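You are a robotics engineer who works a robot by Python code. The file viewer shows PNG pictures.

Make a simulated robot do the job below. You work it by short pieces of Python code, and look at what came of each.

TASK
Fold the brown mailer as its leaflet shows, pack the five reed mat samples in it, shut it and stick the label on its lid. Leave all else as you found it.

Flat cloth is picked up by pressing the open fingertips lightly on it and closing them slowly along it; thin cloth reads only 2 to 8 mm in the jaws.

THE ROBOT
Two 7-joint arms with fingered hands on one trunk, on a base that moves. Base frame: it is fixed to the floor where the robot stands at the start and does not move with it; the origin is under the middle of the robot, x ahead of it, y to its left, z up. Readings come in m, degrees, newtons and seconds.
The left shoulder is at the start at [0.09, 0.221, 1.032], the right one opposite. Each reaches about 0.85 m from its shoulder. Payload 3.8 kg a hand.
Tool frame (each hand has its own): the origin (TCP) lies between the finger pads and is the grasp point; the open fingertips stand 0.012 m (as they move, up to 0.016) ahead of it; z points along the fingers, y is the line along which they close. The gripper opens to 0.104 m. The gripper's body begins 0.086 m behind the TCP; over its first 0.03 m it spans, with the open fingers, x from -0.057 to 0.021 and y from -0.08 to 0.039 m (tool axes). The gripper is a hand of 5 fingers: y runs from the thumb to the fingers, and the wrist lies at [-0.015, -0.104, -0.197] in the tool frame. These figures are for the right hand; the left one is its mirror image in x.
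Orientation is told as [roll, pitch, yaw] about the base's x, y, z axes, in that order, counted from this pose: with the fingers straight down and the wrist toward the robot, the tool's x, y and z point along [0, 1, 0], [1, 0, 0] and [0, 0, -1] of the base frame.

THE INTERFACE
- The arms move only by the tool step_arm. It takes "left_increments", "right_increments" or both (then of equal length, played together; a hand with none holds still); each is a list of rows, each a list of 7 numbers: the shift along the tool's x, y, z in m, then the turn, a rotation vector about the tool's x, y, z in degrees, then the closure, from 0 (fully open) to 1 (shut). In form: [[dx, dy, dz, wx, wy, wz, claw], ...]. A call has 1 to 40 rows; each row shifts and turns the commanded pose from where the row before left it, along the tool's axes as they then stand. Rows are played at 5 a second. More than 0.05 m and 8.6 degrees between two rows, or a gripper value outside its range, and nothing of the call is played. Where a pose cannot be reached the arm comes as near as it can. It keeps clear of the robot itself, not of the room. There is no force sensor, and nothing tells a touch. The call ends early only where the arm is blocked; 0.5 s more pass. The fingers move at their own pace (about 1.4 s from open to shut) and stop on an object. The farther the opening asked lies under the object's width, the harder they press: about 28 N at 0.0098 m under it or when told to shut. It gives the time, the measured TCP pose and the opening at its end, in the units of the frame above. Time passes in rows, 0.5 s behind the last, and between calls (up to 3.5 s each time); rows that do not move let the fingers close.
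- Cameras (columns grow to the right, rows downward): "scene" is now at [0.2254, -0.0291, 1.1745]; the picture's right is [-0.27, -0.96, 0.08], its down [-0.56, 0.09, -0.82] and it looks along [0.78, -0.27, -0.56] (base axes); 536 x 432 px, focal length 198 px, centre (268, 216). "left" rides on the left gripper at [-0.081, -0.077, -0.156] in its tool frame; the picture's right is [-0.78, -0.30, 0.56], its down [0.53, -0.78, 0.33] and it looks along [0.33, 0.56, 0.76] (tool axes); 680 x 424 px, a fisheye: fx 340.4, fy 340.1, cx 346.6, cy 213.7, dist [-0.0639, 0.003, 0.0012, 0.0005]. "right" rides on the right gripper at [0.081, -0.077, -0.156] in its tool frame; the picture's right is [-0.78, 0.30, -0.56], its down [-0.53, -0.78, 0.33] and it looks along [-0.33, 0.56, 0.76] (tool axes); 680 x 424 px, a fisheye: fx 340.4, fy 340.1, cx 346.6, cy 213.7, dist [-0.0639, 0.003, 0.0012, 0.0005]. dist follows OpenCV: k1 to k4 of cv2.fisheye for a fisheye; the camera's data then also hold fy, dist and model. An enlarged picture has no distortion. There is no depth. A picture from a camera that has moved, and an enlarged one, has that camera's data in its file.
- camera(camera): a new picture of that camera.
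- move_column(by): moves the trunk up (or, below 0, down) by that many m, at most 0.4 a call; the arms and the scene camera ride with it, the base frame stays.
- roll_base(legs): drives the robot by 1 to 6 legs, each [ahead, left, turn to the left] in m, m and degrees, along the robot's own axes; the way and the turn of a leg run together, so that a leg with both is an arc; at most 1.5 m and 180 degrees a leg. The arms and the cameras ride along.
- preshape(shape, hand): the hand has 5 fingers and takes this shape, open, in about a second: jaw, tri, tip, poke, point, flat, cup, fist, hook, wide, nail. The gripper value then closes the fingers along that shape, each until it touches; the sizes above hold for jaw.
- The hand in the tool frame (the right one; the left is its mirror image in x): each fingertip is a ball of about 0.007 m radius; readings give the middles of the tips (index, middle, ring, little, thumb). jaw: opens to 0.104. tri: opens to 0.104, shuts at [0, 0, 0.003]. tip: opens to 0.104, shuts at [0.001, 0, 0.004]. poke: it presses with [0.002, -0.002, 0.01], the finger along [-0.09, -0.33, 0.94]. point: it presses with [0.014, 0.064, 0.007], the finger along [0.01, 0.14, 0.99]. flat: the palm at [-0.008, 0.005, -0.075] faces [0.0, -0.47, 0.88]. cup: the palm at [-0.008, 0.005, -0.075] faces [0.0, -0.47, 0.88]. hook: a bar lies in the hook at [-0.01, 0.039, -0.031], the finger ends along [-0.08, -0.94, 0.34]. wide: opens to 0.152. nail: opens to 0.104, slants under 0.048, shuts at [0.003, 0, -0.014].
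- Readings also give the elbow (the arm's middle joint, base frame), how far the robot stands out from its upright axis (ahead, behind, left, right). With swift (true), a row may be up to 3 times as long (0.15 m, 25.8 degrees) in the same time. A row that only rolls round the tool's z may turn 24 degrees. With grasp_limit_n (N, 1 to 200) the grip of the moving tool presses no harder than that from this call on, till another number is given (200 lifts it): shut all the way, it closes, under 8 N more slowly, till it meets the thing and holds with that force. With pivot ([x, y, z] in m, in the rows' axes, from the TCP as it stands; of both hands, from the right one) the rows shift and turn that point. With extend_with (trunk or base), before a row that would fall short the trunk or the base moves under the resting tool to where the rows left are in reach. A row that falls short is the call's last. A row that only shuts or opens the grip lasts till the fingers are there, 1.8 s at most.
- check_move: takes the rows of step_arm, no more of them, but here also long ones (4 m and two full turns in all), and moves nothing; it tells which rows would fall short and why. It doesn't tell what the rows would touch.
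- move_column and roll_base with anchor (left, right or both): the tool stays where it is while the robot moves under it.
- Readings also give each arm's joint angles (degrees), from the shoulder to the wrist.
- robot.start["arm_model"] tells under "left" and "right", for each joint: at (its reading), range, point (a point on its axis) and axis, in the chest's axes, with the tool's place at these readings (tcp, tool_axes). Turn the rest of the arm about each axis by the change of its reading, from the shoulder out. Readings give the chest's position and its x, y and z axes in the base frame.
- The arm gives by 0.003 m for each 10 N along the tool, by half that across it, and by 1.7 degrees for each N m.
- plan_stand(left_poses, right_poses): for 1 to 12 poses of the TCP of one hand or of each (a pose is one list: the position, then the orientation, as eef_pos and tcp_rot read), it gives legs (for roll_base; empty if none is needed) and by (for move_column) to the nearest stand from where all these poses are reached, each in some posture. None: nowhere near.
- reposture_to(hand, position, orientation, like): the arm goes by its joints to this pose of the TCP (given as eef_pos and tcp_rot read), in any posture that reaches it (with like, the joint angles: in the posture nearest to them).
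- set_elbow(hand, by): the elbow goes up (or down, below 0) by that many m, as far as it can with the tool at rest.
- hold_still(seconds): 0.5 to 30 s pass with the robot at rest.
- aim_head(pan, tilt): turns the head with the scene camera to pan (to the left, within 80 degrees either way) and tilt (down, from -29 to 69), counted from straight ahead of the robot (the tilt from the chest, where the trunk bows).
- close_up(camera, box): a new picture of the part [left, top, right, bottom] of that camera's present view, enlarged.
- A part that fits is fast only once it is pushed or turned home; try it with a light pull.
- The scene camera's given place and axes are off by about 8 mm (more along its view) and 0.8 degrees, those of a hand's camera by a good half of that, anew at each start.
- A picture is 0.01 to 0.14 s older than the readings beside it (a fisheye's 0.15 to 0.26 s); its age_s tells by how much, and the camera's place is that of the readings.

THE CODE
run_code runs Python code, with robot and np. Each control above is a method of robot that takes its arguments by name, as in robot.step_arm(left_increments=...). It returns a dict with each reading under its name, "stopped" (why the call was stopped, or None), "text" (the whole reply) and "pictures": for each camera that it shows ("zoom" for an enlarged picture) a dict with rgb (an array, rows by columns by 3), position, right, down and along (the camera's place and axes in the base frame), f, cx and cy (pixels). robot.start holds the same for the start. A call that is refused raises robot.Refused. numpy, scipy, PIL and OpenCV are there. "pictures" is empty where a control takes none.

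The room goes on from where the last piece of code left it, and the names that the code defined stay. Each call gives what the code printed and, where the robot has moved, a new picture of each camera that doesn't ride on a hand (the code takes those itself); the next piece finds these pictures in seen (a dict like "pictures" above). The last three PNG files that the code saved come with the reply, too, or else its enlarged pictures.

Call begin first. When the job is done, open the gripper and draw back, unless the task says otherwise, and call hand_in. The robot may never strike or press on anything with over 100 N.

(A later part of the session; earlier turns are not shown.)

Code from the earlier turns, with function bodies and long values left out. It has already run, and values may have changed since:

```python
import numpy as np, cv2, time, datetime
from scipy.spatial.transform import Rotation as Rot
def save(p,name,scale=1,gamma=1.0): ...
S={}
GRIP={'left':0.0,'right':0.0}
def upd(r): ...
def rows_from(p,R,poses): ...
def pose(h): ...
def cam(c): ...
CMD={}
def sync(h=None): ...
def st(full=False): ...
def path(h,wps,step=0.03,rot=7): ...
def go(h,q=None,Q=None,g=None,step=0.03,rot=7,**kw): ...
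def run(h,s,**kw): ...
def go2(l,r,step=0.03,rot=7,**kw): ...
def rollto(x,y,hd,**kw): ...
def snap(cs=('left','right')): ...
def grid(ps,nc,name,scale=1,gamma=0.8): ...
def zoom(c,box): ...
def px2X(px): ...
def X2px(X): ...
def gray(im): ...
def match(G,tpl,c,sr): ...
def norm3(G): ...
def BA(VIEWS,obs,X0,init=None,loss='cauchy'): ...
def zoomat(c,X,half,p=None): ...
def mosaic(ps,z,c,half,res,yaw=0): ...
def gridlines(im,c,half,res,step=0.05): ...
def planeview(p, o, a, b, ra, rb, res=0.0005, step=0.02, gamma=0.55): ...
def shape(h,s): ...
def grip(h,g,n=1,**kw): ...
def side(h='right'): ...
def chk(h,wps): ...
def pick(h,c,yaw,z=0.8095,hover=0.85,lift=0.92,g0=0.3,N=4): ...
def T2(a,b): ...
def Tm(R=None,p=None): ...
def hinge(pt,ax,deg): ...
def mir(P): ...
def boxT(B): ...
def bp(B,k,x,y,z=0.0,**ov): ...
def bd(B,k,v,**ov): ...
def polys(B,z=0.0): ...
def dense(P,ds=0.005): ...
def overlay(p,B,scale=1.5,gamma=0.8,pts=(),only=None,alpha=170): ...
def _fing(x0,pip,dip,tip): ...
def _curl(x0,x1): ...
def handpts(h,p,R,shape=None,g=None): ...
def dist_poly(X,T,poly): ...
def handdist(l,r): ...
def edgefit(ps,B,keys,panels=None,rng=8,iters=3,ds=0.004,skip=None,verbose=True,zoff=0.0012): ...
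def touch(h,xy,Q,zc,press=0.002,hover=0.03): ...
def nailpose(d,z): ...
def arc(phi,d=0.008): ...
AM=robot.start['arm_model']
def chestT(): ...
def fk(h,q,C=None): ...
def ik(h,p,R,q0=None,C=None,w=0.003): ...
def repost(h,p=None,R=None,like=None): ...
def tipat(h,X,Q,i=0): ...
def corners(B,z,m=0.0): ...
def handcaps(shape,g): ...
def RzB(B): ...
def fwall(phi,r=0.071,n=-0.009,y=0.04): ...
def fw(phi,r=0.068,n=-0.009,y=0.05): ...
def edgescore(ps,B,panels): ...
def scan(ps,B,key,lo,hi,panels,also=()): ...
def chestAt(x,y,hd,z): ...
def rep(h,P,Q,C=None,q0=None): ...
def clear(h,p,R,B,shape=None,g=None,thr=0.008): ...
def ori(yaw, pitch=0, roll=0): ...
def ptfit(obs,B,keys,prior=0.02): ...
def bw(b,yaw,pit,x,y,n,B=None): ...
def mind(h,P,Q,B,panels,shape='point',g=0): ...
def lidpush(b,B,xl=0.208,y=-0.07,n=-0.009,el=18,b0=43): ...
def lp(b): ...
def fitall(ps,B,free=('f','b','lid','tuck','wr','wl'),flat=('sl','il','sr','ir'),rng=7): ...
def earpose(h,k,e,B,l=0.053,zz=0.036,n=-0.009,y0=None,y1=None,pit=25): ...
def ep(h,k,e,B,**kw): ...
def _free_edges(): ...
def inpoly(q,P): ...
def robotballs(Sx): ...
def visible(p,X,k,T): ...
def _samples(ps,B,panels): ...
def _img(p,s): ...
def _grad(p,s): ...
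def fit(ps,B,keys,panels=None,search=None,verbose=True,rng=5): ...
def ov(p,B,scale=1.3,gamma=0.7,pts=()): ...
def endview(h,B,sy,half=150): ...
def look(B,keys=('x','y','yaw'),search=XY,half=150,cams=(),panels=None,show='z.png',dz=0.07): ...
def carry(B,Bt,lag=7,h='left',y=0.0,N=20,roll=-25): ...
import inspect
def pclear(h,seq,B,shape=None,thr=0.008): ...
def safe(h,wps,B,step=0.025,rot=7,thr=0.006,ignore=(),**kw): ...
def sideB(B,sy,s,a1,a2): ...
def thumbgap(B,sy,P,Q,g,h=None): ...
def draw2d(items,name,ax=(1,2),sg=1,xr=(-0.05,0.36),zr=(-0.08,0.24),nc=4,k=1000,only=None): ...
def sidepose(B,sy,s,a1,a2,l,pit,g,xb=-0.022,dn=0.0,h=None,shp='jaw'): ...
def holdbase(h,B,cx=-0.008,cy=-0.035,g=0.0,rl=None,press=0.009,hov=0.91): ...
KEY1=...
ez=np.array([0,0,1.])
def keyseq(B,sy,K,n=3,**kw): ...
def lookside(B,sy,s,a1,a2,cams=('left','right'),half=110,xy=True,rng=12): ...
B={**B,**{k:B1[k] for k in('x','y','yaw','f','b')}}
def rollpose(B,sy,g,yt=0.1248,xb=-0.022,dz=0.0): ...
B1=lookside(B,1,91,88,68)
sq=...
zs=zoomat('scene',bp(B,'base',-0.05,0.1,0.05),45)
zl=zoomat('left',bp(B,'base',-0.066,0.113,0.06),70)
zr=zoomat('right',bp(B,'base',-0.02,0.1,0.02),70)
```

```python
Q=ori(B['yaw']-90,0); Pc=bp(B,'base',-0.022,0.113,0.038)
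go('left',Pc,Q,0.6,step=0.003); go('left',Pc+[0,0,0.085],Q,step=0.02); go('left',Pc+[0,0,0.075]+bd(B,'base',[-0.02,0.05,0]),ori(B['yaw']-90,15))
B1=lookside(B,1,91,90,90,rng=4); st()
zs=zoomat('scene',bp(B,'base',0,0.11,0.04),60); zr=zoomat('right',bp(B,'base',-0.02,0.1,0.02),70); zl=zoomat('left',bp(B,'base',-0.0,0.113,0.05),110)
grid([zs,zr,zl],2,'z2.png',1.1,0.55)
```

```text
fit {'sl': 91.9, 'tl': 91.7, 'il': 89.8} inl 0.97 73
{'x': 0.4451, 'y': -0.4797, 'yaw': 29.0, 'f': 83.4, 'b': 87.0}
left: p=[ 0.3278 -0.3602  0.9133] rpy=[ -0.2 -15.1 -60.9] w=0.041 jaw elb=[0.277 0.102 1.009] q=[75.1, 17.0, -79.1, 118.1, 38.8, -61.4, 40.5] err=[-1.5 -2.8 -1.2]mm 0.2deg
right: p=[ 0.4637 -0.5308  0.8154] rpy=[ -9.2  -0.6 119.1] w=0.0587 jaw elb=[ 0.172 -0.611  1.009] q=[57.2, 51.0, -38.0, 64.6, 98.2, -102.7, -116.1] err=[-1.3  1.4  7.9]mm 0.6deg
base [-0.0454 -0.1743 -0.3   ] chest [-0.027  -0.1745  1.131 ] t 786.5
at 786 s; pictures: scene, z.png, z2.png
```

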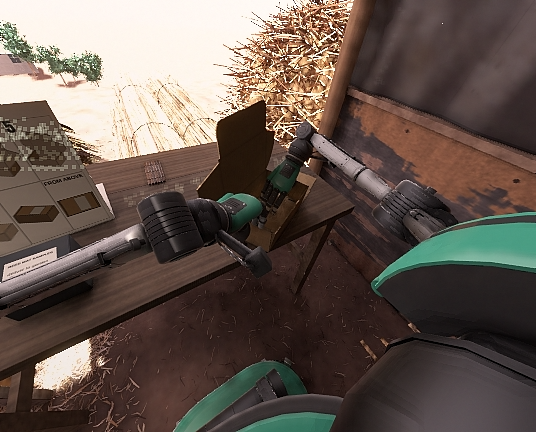

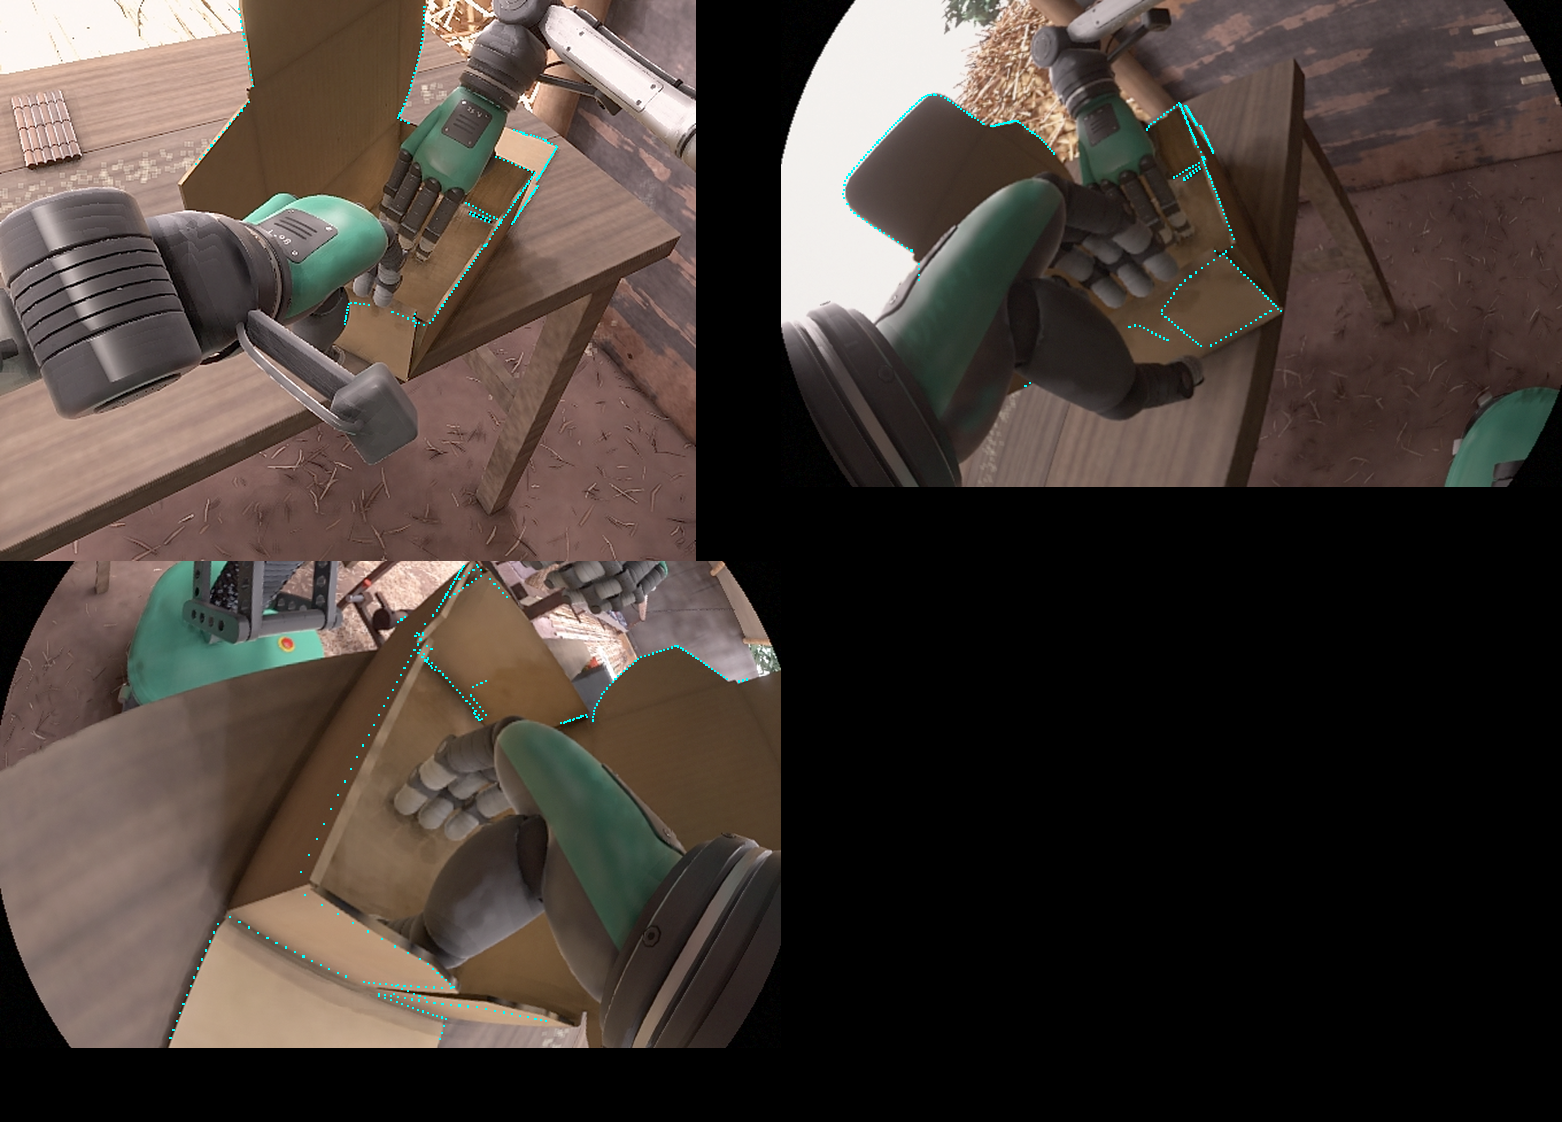

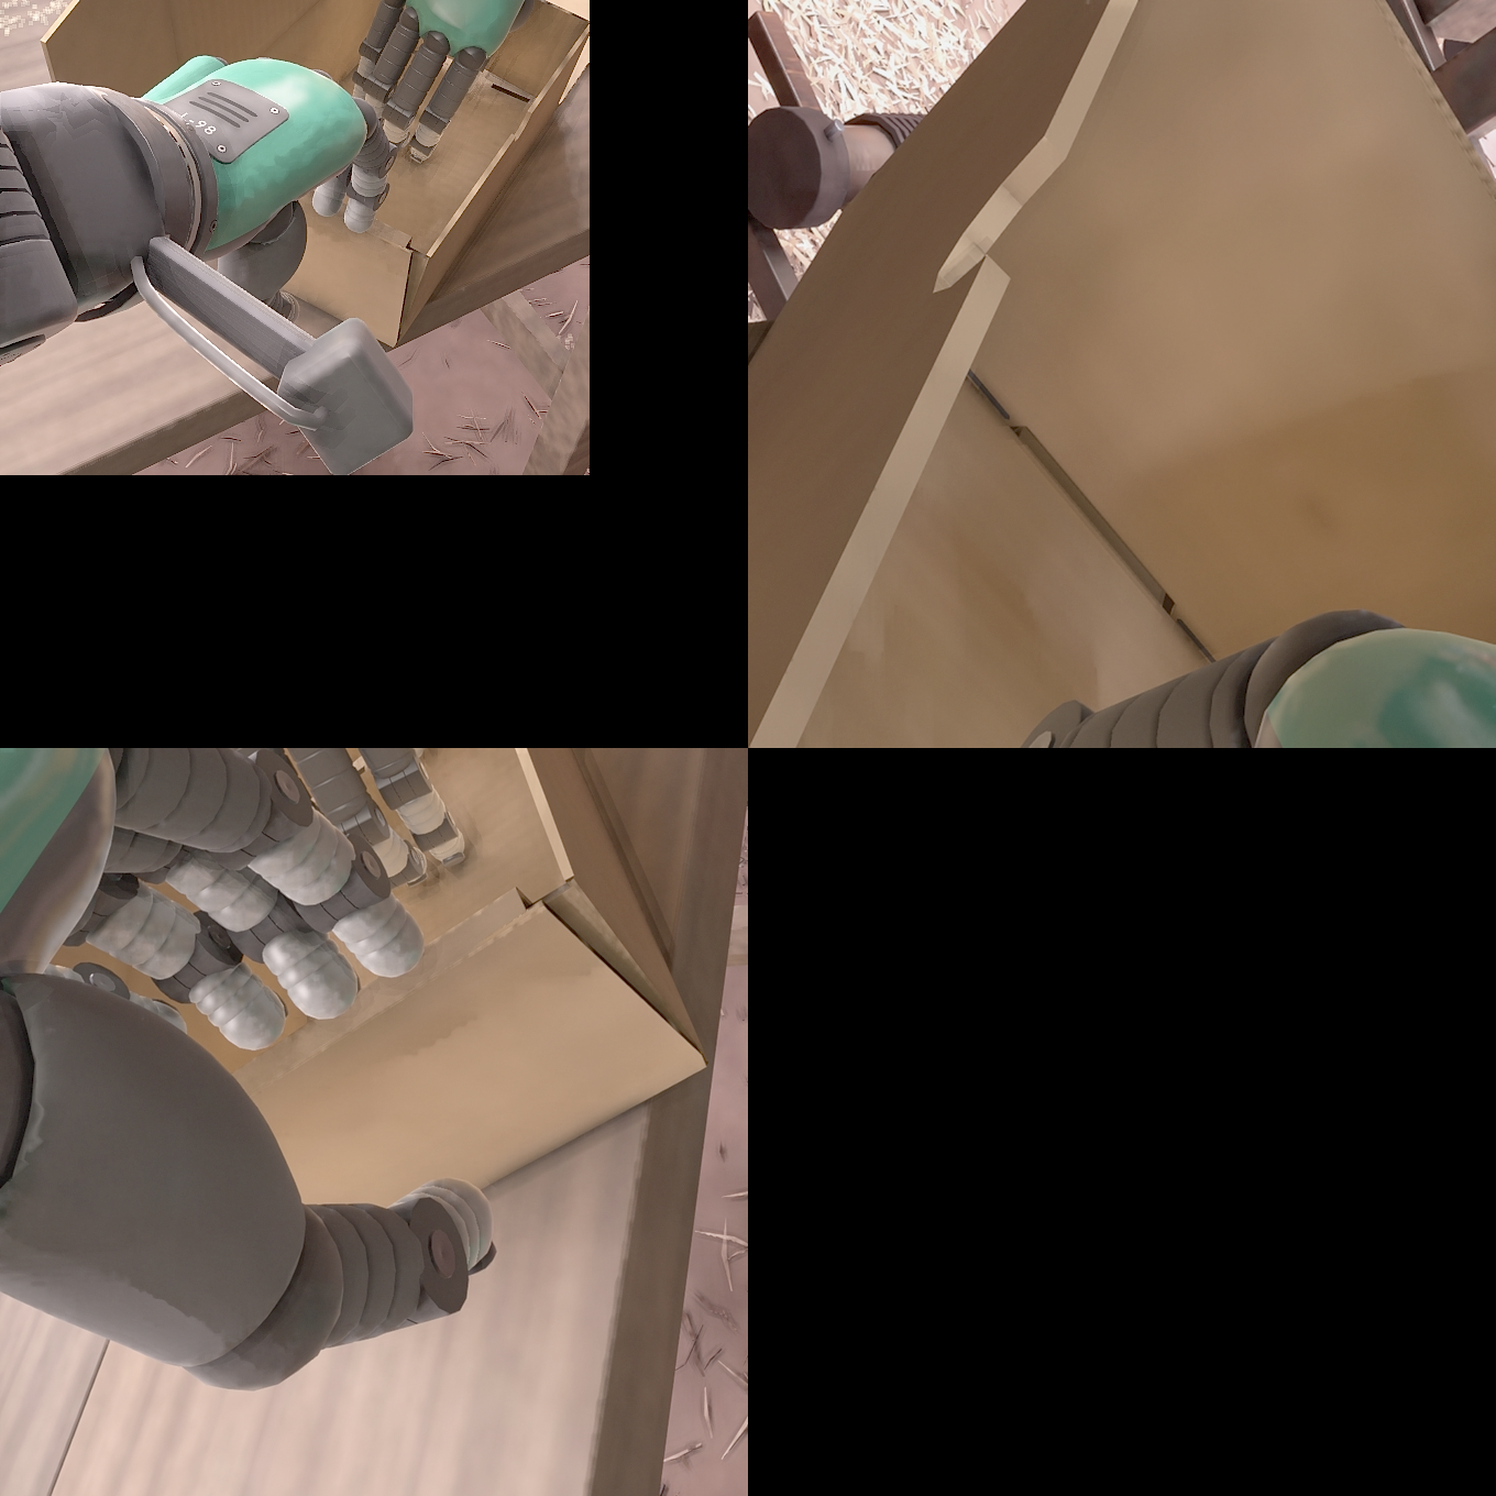

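```python
BX={**B1,'sl':91,'tl':90,'il':89}
with open('/workdir/runs/start0/lib.py','a') as f:
    for fn in(pclear,safe,holdbase,sideB,sidepose,thumbgap,draw2d,keyseq,lookside,rollpose):
        try: f.write('\n'+inspect.getsource(fn))
        except Exception as e: print('no src',fn)
for (bx,by),(vb,yw) in(((-0.045,-0.175),(-0.30,-29)),((-0.045,-0.26),(-0.28,-29)),((-0.045,-0.26),(-0.28,-40))):
    C=chestAt(bx,by,0,1.13); Bt={**BX,'x':0.445,'y':vb,'yaw':yw}; print('base',bx,by,'box',vb,yw); q=None
    P,Q,_,_=sidepose(Bt,-1,*KEY1[0],xb=-0.027,shp='flat'); q=rep('right',P+bd(Bt,'base',[0,-0.045,0]),Q,C,[0,50,20,110,120,-50,-60])
    for k in KEY1[::2]:
        P,Q,_,_=sidepose(Bt,-1,*k,xb=-0.027,shp='flat'); q=rep('right',P,Q,C,q)
    for g in(0.4,0.9): q=rep('right',*rollpose(Bt,-1,g)[:2],C,q)
    Q=ori(yw-90,0,9); P=bp(Bt,'base',-0.008,0.052); P[2]=0.813; rep('left',P,Q,C); print(clear('left',P,Q,Bt,'jaw',0.4,0.03))
print(AM['right']['range'])
```

```text
base -0.045 -0.175 box -0.3 -29
right [ 0.233 -0.626  0.721] [ -27   42   36   81  121  -88 -106]  0.0 elb [-0.09 -0.61  0.95] wr [ 0.16 -0.8   0.84]
right [ 0.255 -0.587  0.721] [ -26   39   34   88  117  -83 -101]  0.0 elb [-0.09 -0.59  0.93] wr [ 0.18 -0.76  0.84]
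right [ 0.261 -0.576  0.797] [-30  39  43 101 118 -85 -89]  0.0 elb [-0.11 -0.59  0.94] wr [ 0.18 -0.75  0.92]
right [ 0.296 -0.513  0.867] [-26  39  43 117 115 -79 -72]  0.0 elb [-0.1  -0.6   0.94] wr [ 0.22 -0.68  0.99]
right [ 0.334 -0.444  0.885] [-19  45  33 125 106 -70 -57]  0.0 elb [-0.06 -0.61  0.94] wr [ 0.26 -0.61  1.02]
right [ 0.346 -0.424  0.869] [-14  54  23 127  96 -66 -46]  0.0 elb [-0.03 -0.64  0.96] wr [ 0.29 -0.56  1.03]
right [ 0.347 -0.421  0.851] [-10  61  16 127  90 -65 -39]  0.0 elb [-0.01 -0.65  0.99] wr [ 0.3  -0.54  1.03]
right [ 0.381 -0.369  0.874] [ -4  48  11 124  97 -59 -49]  0.0 elb [-0.01 -0.62  0.93] wr [ 0.31 -0.54  1.  ]
right [ 0.371 -0.388  0.836] [ 13  57  -7 124  77 -72 -29]  0.0 elb [ 0.05 -0.64  0.96] wr [ 0.33 -0.49  1.03]
left [ 0.463 -0.251  0.813] [ 63   9 -52  72  78 -83 -75]  0.0 elb [0.26 0.07 0.96] wr [ 0.5  -0.15  1.01]
{'base': (-1, (-6, 38, 3)), 'ebl': (19, (0, -39, 3)), 'efl': (16, (0, -36, -52)), 'sl': (13, (0, -36, -52)), 'tl': (11, (-1, -32, -64)), 'il': (6, (0, -36, -52)), 'table': (2, (-6, 38, 3))}
base -0.045 -0.26 box -0.28 -29
right [ 0.233 -0.606  0.721] [-33  30  34 103 112 -78 -97]  0.0 elb [-0.13 -0.64  0.93] wr [ 0.16 -0.78  0.84]
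right [ 0.255 -0.567  0.721] [-29  27  30 108 106 -75 -92]  0.0 elb [-0.13 -0.63  0.91] wr [ 0.18 -0.74  0.84]
right [ 0.261 -0.556  0.797] [-30  27  37 120 106 -78 -80]  0.0 elb [-0.13 -0.63  0.92] wr [ 0.18 -0.73  0.92]
right [ 0.296 -0.493  0.867] [-24  31  33 133 101 -72 -61]  0.0 elb [-0.1  -0.65  0.91] wr [ 0.22 -0.66  0.99]
right [ 0.334 -0.424  0.885] [-10  38  16 136  86 -66 -42]  0.0 elb [-0.04 -0.67  0.9 ] wr [ 0.26 -0.59  1.02]
right [ 0.346 -0.404  0.869] [  2  43   2 135  74 -69 -29]  0.0 elb [ 0.01 -0.68  0.91] wr [ 0.29 -0.54  1.03]
right [ 0.347 -0.401  0.851] [  9  47  -7 134  68 -73 -22]  0.0 elb [ 0.04 -0.69  0.92] wr [ 0.3  -0.52  1.03]
right [ 0.381 -0.349  0.874] [  7  37  -7 130  73 -59 -33]  0.0 elb [ 0.03 -0.65  0.89] wr [ 0.31 -0.52  1.  ]
right [ 0.371 -0.368  0.836] [ 26  42 -24 127  60 -79 -15]  0.0 elb [ 0.1  -0.67  0.91] wr [ 0.33 -0.47  1.03]
left [ 0.463 -0.231  0.813] [ 59  24 -49  82  85 -86 -79]  0.0 elb [0.24 0.06 0.96] wr [ 0.5  -0.13  1.01]
{'base': (-1, (-6, 38, 3)), 'ebl': (19, (0, -39, 3)), 'efl': (16, (0, -36, -52)), 'sl': (13, (0, -36, -52)), 'tl': (11, (-1, -32, -64)), 'il': (6, (0, -36, -52)), 'table': (2, (-6, 38, 3))}
base -0.045 -0.26 box -0.28 -40
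right [ 0.175 -0.56   0.721] [-42   7  40 119 103 -77 -96]  0.0 elb [-0.2  -0.54  0.93] wr [ 0.07 -0.71  0.84]
right [ 0.204 -0.526  0.721] [-38   4  36 122  95 -75 -92]  0.0 elb [-0.19 -0.52  0.91] wr [ 0.09 -0.68  0.84]
right [ 0.212 -0.516  0.797] [-39   3  41 135  96 -78 -79]  0.0 elb [-0.19 -0.52  0.91] wr [ 0.1  -0.67  0.92]
right [ 0.258 -0.461  0.867] [-29   9  34 144  88 -77 -59] ERR 0.008 elb [-0.15 -0.54  0.88] wr [ 0.16 -0.63  0.98]
right [ 0.309 -0.401  0.885] [-18  34  15 144  75 -60 -32] ERR 0.011 elb [-0.07 -0.65  0.9 ] wr [ 0.22 -0.56  1.01]
right [ 0.324 -0.382  0.869] [ -4  43   0 144  59 -64 -12] ERR 0.004 elb [-0.01 -0.68  0.91] wr [ 0.24 -0.51  1.03]
right [ 0.326 -0.38   0.851] [  4  45  -9 143  53 -71  -5]  0.0 elb [ 0.02 -0.68  0.91] wr [ 0.26 -0.49  1.03]
right [ 0.369 -0.336  0.874] [  1  38 -10 138  54 -52 -15]  0.0 elb [ 0.01 -0.66  0.89] wr [ 0.26 -0.49  1.  ]
right [ 0.356 -0.352  0.836] [ 23  40 -26 133  48 -80   0]  0.0 elb [ 0.09 -0.66  0.9 ] wr [ 0.3  -0.44  1.03]
left [ 0.472 -0.235  0.813] [ 66  20 -54  72  89 -91 -91]  0.0 elb [0.26 0.04 0.98] wr [ 0.53 -0.14  1.01]
{'base': (-1, (-6, 38, 3)), 'ebl': (19, (0, -39, 3)), 'efl': (16, (0, -36, -52)), 'sl': (13, (0, -36, -52)), 'tl': (11, (-1, -32, -64)), 'il': (6, (0, -36, -52)), 'table': (2, (-6, 38, 3))}
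[[-66.0, 170.0], [-23.0, 147.0], [-147.0, 147.0], [2.0, 144.0], [-164.0, 164.0], [-115.0, 115.0], [-172.0, 172.0]]
at 786 s; pictures: none, as the robot has not moved
```

```python
B=dict(BX)
sync('right'); go('right',pose('right')[0]+[0,0,0.012],step=0.004); go('right',pose('right')[0]+[0,0,0.11],step=0.025)
safe('right',[([0.42,-0.66,0.95],ori(80,10,0),0.4)],B)
def wallpose(B,sy=1,xb=-0.02,z=0.042,rl=18):
    return bp(B,'base',xb,sy*0.1125,z),ori(B['yaw']-90*sy,0,rl*sy)
def slide(B,Bt,sy=1,n=None,lag=4,release=True,**kw):
    h='left' if sy>0 else 'right'; P,Q=wallpose(B,sy,**kw)
    safe(h,[(P+[0,0,0.07],Q,0.6)],B); sync(h); safe(h,[(P,Q)],B,step=0.015,thr=0.004); sync(h); go(h,P,Q)
    grip(h,1.0,grasp_limit_n=20); upd(robot.hold_still(seconds=0.5)); print('w',S[h+'_grip_width'])
    n=n or int(max(np.hypot(Bt['x']-B['x'],Bt['y']-B['y'])/0.008,abs(Bt['yaw']-B['yaw'])/2.5,2))
    sq=[]
    for t in np.linspace(0,1,n+1)[1:]:
        Bq={**B,**{k:B[k]+(Bt[k]-B[k])*t for k in('x','y','yaw')}}; P,Q=wallpose(Bq,sy,**kw); sq.append((P,Q,1.0))
    c=pclear(h,sq,{**B,'x':5},thr=0.015); print('room',c)
    if c: raise RuntimeError('room')
    run(h,sq); upd(robot.hold_still(seconds=0.5))
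    if release: grip(h,0.6); go(h,P+[0,0,0.075],step=0.02)
Bt={**B,'x':0.447,'y':-0.305,'yaw':-30}
slide(B,Bt)
upd(robot.aim_head(pan=-25,tilt=42))
BX=look(Bt,keys=('x','y','yaw','f','b','lid'),search={'x':(-0.02,0.02),'y':(-0.02,0.02),'yaw':(-8,8)},half=170,cams=('left','right')); st()
```

```text
clear {}
clear {}
clear {}
w 0.0053
room {}
fit {'x': 0.4666, 'y': -0.3116, 'yaw': -20.6, 'f': 84.9, 'b': 86.8, 'lid': -0.8} inl 0.93 1414
left: p=[ 0.4843 -0.198   0.9175] rpy=[  18.     0.  -120.1] w=0.0417 jaw elb=[0.277 0.165 1.089] q=[91.0, 29.4, -80.6, 84.3, 111.6, -65.7, -77.4] err=[-1.6 -0.4 -1. ]mm 0.1deg
right: p=[ 0.4224 -0.6601  0.9401] rpy=[-0.1 -9.5 80.2] w=0.0618 jaw elb=[ 0.117 -0.665  1.07 ] q=[59.5, 69.9, -31.7, 59.9, 116.2, -103.4, -88.7] err=[ 2.4 -0.1 -9.9]mm 0.5deg
base [-0.0454 -0.1743 -0.3   ] chest [-0.0254 -0.1744  1.1312] t 806.9
at 807 s; pictures: scene, z.png
```

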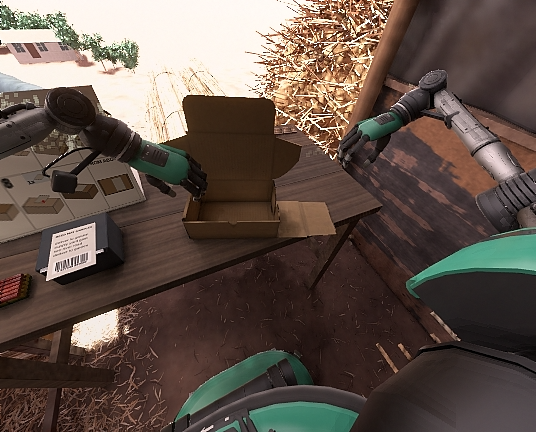

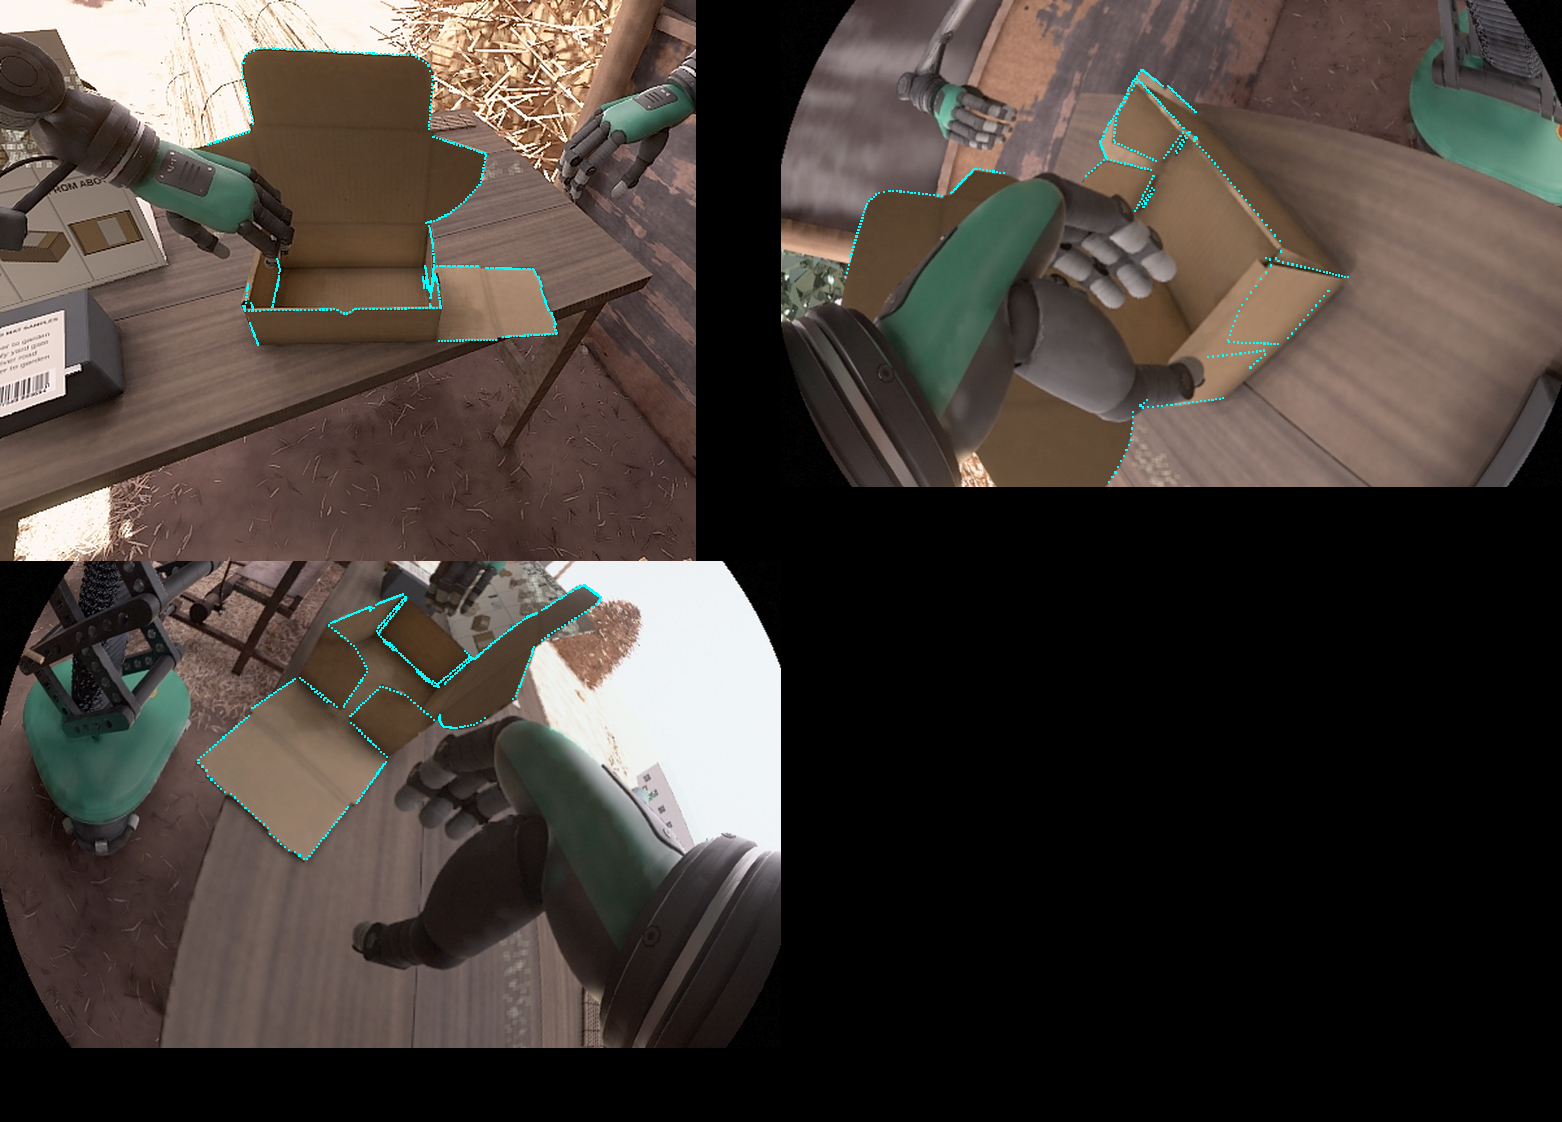

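```python
def slide(B,Bt,sy=1,n=None,lag=8,release=True,N=14,**kw):
    h='left' if sy>0 else 'right'; P,Q=wallpose(B,sy,**kw)
    safe(h,[(P+[0,0,0.07],Q,0.6)],B); sync(h); safe(h,[(P,Q)],B,step=0.015,thr=0.004); sync(h); go(h,P,Q)
    grip(h,1.0,grasp_limit_n=N); upd(robot.hold_still(seconds=0.5)); print('w',S[h+'_grip_width'])
    n=n or int(max(np.hypot(Bt['x']-B['x'],Bt['y']-B['y'])/0.008,(abs(Bt['yaw']-B['yaw'])+abs(lag))/2.5,2))
    sq=[]; d=np.sign(Bt['yaw']-B['yaw'])*lag
    for t in np.linspace(0,1,n+1)[1:]:
        Bq={**B,**{k:B[k]+(Bt[k]-B[k])*t for k in('x','y','yaw')}}; P,Q=wallpose(Bq,sy,**kw); sq.append((P,Rot.from_euler('z',d*t,degrees=True).as_matrix()@Q,1.0))
    c=pclear(h,sq,{**B,'x':5},thr=0.015); print('room',c)
    if c: raise RuntimeError('room')
    run(h,sq); upd(robot.hold_still(seconds=0.5))
    if release: grip(h,0.6); go(h,P+[0,0,0.075],Q,step=0.02)
B=dict(BX); Bt={**B,'x':0.447,'y':-0.31,'yaw':-29}
slide(B,Bt,N=20)
BX=look(Bt,keys=('x','y','yaw','f','b','lid','efr','ebr'),search={'x':(-0.02,0.02),'y':(-0.02,0.02),'yaw':(-8,8)},half=150,cams=('left','right')); st()
```

```text
clear {}
clear {}
w 0.0059
room {}
fit {'x': 0.4517, 'y': -0.309, 'yaw': -27.4, 'f': 84.9, 'b': 85.7, 'lid': 1.5, 'efr': 89.9, 'ebr': 87.9} inl 0.94 1416
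left: p=[ 0.4863 -0.202   0.9188] rpy=[  17.8    0.3 -118.9] w=0.0407 jaw elb=[0.281 0.161 1.093] q=[91.6, 29.0, -80.9, 84.0, 111.1, -65.2, -75.9] err=[ 2.2 -0.   0.3]mm 0.4deg
right: p=[ 0.424  -0.6596  0.9402] rpy=[-0.1 -9.5 80.2] w=0.0618 jaw elb=[ 0.116 -0.662  1.07 ] q=[59.6, 69.9, -31.7, 60.0, 116.2, -103.5, -88.6] err=[ 4.   0.4 -9.8]mm 0.5deg
base [-0.0455 -0.1742 -0.3   ] chest [-0.027  -0.175   1.1303] t 817.4
at 817 s; pictures: scene, z.png
```

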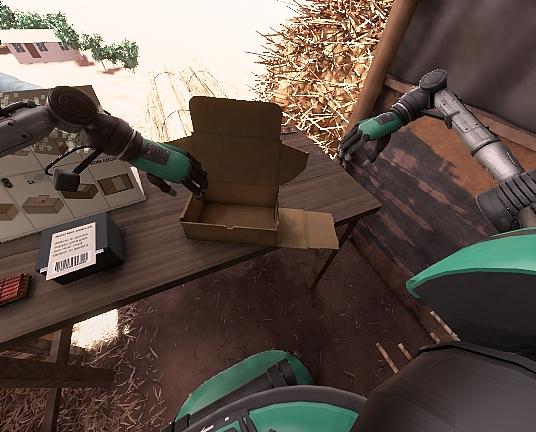

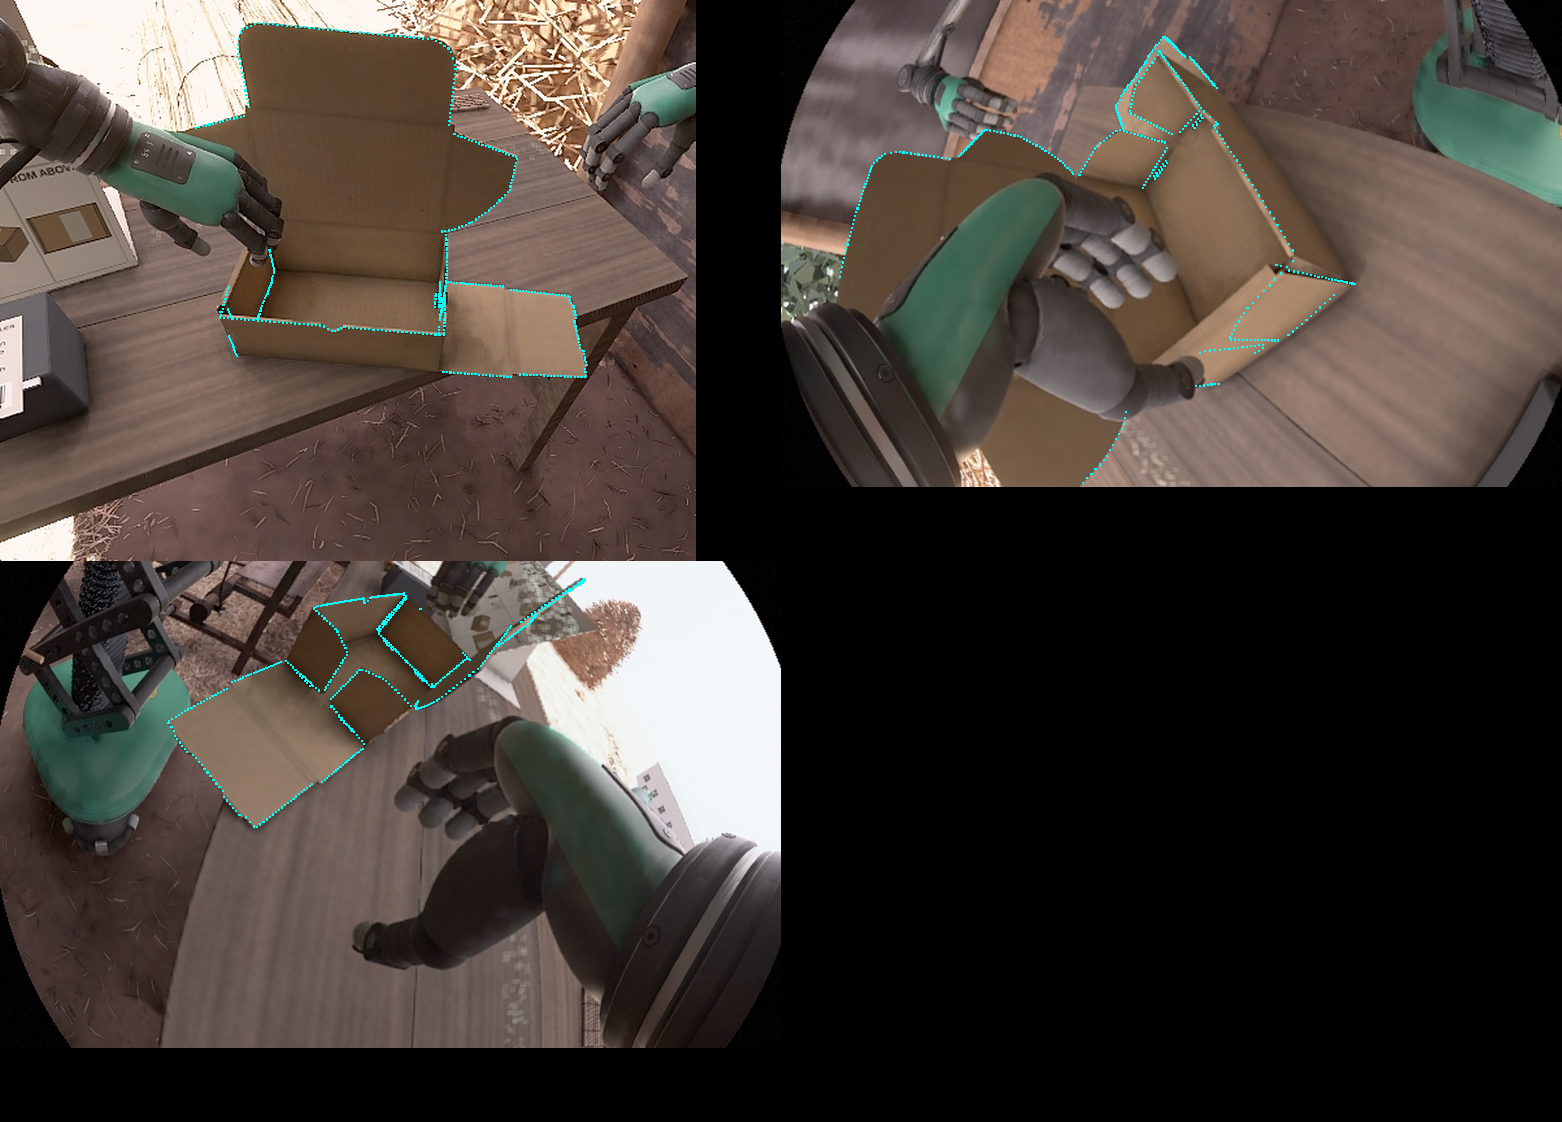

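```python
B=dict(BX)
holdbase('left',B,cy=0.048,g=0.4,press=0.007,hov=0.915)
for xb in(-0.027,-0.035,-0.04):
    P,Q,g,Bq=sidepose(B,-1,*KEY1[0],xb=xb,shp='flat'); print(xb,clear('right',P-[0,0,0.006],Q,Bq,'flat',0,0.02))
upd(robot.aim_head(pan=-80,tilt=35)); p=cam('scene')
pts=[np.array(x) for x in([-0.09,-0.61,0.95],[0.16,-0.8,0.84],[0.233,-0.626,0.72],[0.0,-0.7,0.9])]
save(ov(p,B,2,0.7,pts),'z.png'); st()
```

```text
clear {}
clear {'il': (10, (0, -36, -52), 4), 'tl': (11, (0, -38, -21), 2), 'base': (12, (-6, 38, 3), 4)}
hold [ 0.467  -0.2633  0.817 ] cmd 0.8065
-0.027 {'ir': (6, (-10, 80, -40)), 'table': (2, (-55, 66, -28))}
-0.035 {'ir': (6, (-10, 80, -40)), 'table': (9, (-55, 66, -28))}
-0.04 {'ir': (6, (-10, 80, -40)), 'table': (13, (-55, 66, -28))}
left: p=[ 0.4672 -0.263   0.815 ] rpy=[   9.5   -0.8 -117.5] w=0.0645 jaw elb=[0.293 0.091 1.047] q=[84.0, 14.9, -86.1, 69.9, 109.0, -61.8, -75.3] err=[ 0.5 -0.3  8.5]mm 0.9deg
right: p=[ 0.4212 -0.6588  0.9413] rpy=[-0.2 -9.5 80.2] w=0.0618 jaw elb=[ 0.113 -0.663  1.07 ] q=[59.5, 69.9, -31.7, 59.9, 116.2, -103.4, -88.7] err=[ 1.2  1.2 -8.7]mm 0.6deg
base [-0.0454 -0.1742 -0.3   ] chest [-0.0277 -0.1741  1.1313] t 822.6
at 823 s; pictures: scene, z.png
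```

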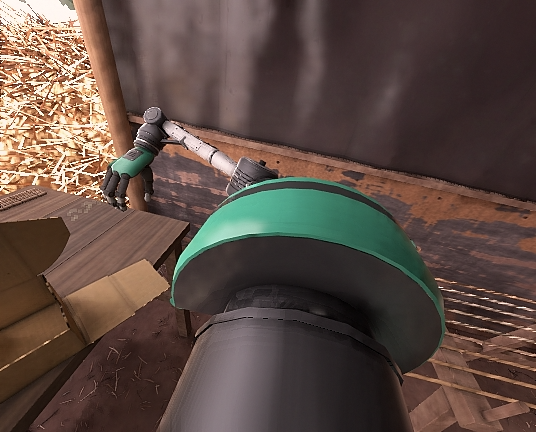

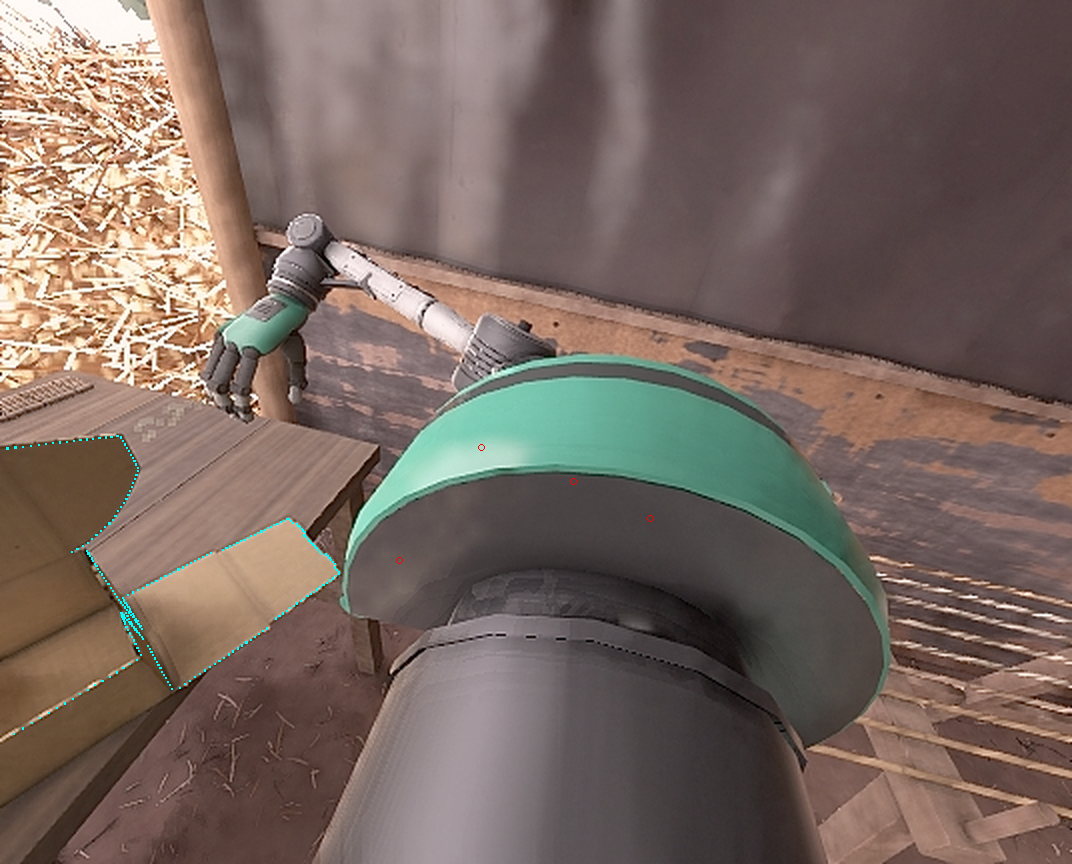

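```python
upd(robot.aim_head(pan=-25,tilt=42)); shape('right','flat'); sync('right')
XB=-0.036
P,Q,_,_=sidepose(B,-1,*KEY1[0],xb=XB,shp='flat'); ey=bd(B,'base',[0,-1,0])
safe('right',[(P+ey*0.045+ez*0.10,Q)],B); st(); sync('right')
safe('right',[(P+ey*0.045-ez*0.008,Q)],B); sync('right')
safe('right',[(P-ez*0.006,Q)],B,step=0.012,thr=0.003); st()
z=zoomat('scene',bp(B,'base',0,-0.2,0.0),110); grid([ov(z,B),ov(cam('right'),B,1.15)],2,'z.png',1,1)
```

```text
clear {}
left: p=[ 0.467  -0.2636  0.8151] rpy=[   9.4   -0.4 -117.4] w=0.0643 jaw elb=[0.293 0.093 1.054] q=[85.0, 14.9, -87.6, 70.1, 109.8, -61.1, -75.1] err=[ 0.2 -0.9  8.6]mm 0.6deg
right: p=[ 0.242  -0.6403  0.8202] rpy=[  0.2 -29.1  62.5] w=0.0001 flat elb=[-0.073 -0.676  1.116] q=[94.7, 111.5, -118.2, 89.8, 163.9, -73.9, -118.9] err=[ 1.1 -3.4  1. ]mm 0.2deg
base [-0.0454 -0.1743 -0.3   ] chest [-0.028  -0.1751  1.1306] t 828.1
clear {'ir': (12, (-10, 100, -13), 3)}
clear {'ir': (6, (-10, 80, -40), 3), 'table': (10, (-55, 66, -28), 3)}
left: p=[ 0.4669 -0.2634  0.8149] rpy=[   9.6   -0.9 -117.7] w=0.0621 jaw elb=[0.295 0.092 1.052] q=[84.9, 14.9, -87.3, 70.1, 110.1, -61.3, -75.6] err=[ 0.2 -0.7  8.4]mm 1.1deg
right: p=[ 0.2637 -0.5983  0.7125] rpy=[  0.1 -29.3  62.6] w=0.0001 flat elb=[-0.07  -0.586  0.915] q=[162.3, 142.6, -146.7, 82.0, 111.5, -89.7, -101.5] err=[ 2.  -1.3 -0.7]mm 0.3deg
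base [-0.0454 -0.1743 -0.3   ] chest [-0.0264 -0.1748  1.1301] t 832.2
at 832 s; pictures: scene, z.png
```

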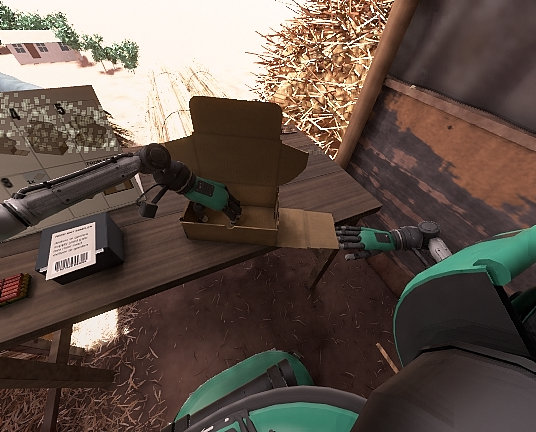

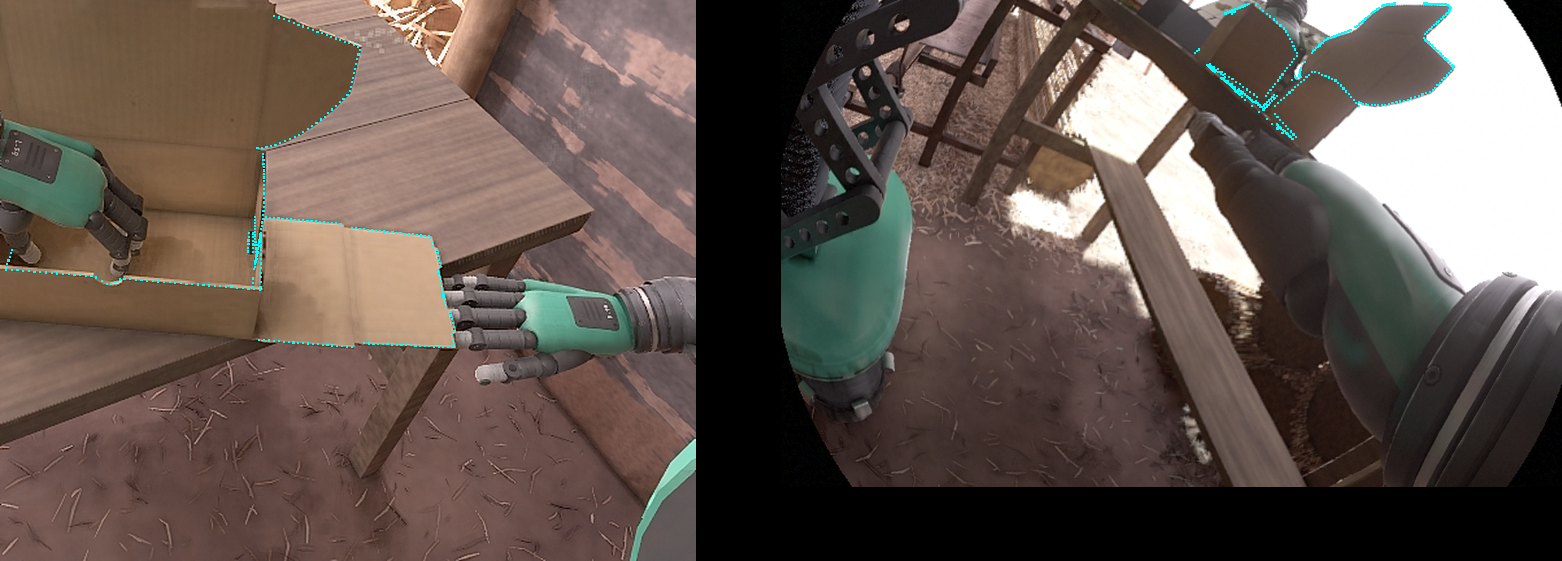

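```python
sync('right')
sq=keyseq(B,-1,[KEY1[0]]+KEY1,3,xb=XB,shp='flat')
print(robot.check_move(right_increments=rows_from(*CMD['right'],sq))['text'].split('\n')[0])
q=S['right_joint angles']
for P,Q,g in sq[::4]: q=rep('right',P,Q,None,q)
```

```text
every row is in reach
right [ 0.262 -0.597  0.719] [ 159  141 -147   84  114  -88 -101]  0.0 elb [-0.08 -0.59  0.92] wr [ 0.19 -0.77  0.84]
right [ 0.261 -0.598  0.748] [ 151  134 -146   89  123  -82 -101]  0.0 elb [-0.09 -0.62  0.96] wr [ 0.19 -0.77  0.87]
right [ 0.267 -0.586  0.797] [ 136  126 -140   97  135  -74  -99]  0.0 elb [-0.1  -0.64  1.01] wr [ 0.19 -0.76  0.92]
right [ 0.291 -0.541  0.855] [ 125  121 -130  110  140  -65  -92]  0.0 elb [-0.1  -0.66  1.05] wr [ 0.22 -0.71  0.98]
right [ 0.314 -0.496  0.879] [ 120  116 -126  117  142  -56  -86]  0.0 elb [-0.08 -0.67  1.07] wr [ 0.24 -0.67  1.  ]
right [ 0.337 -0.452  0.885] [ 113  107 -120  122  140  -45  -79]  0.0 elb [-0.05 -0.68  1.1 ] wr [ 0.27 -0.62  1.02]
right [ 0.346 -0.435  0.875] [ 103  101 -110  124  132  -41  -68]  0.0 elb [-0.02 -0.69  1.11] wr [ 0.28 -0.58  1.03]
right [ 0.349 -0.429  0.861] [  95   97 -103  125  121  -40  -57]  0.0 elb [ 0.   -0.69  1.12] wr [ 0.3  -0.56  1.03]
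right [ 0.349 -0.428  0.851] [ 90  94 -98 125 114 -41 -49]  0.0 elb [ 0.02 -0.69  1.12] wr [ 0.3  -0.55  1.03]
at 832 s; pictures: scene
```

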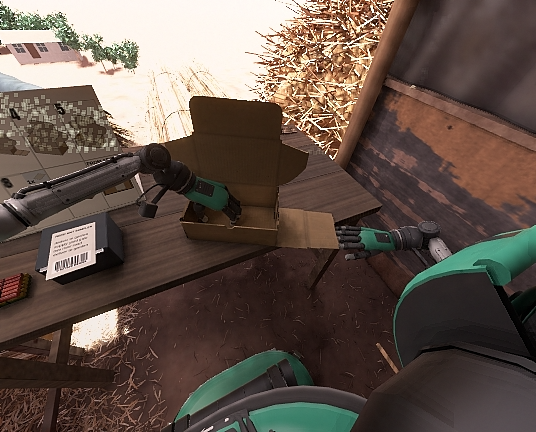

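```python
run('right',keyseq(B,-1,[KEY1[0]]+KEY1[:5],3,xb=XB,shp='flat')); sync('right')
run('right',keyseq(B,-1,KEY1[4:8],3,xb=XB,shp='flat'))
B1=lookside(B,-1,92,20,28); st()
```

```text
fit {'sr': 91.8, 'tr': 14.1, 'ir': 29.0} inl 0.96 214
{'x': 0.4523, 'y': -0.3093, 'yaw': -27.5, 'f': 84.4, 'b': 85.2}
left: p=[ 0.4668 -0.2634  0.815 ] rpy=[   9.6   -0.8 -117.6] w=0.0621 jaw elb=[0.296 0.092 1.049] q=[84.8, 14.9, -87.4, 70.0, 110.1, -61.1, -75.4] err=[ 0.1 -0.8  8.5]mm 1.0deg
right: p=[ 0.3452 -0.4404  0.8794] rpy=[  0.  -20.7  62.8] w=0.0001 flat elb=[-0.033 -0.682  1.067] q=[134.2, 107.4, -136.6, 122.8, 125.1, -47.9, -65.5] err=[ 0.8 -2.8  1.2]mm 0.7deg
base [-0.0454 -0.1742 -0.3   ] chest [-0.027  -0.1747  1.1308] t 838.0
at 838 s; pictures: scene, z.png
```

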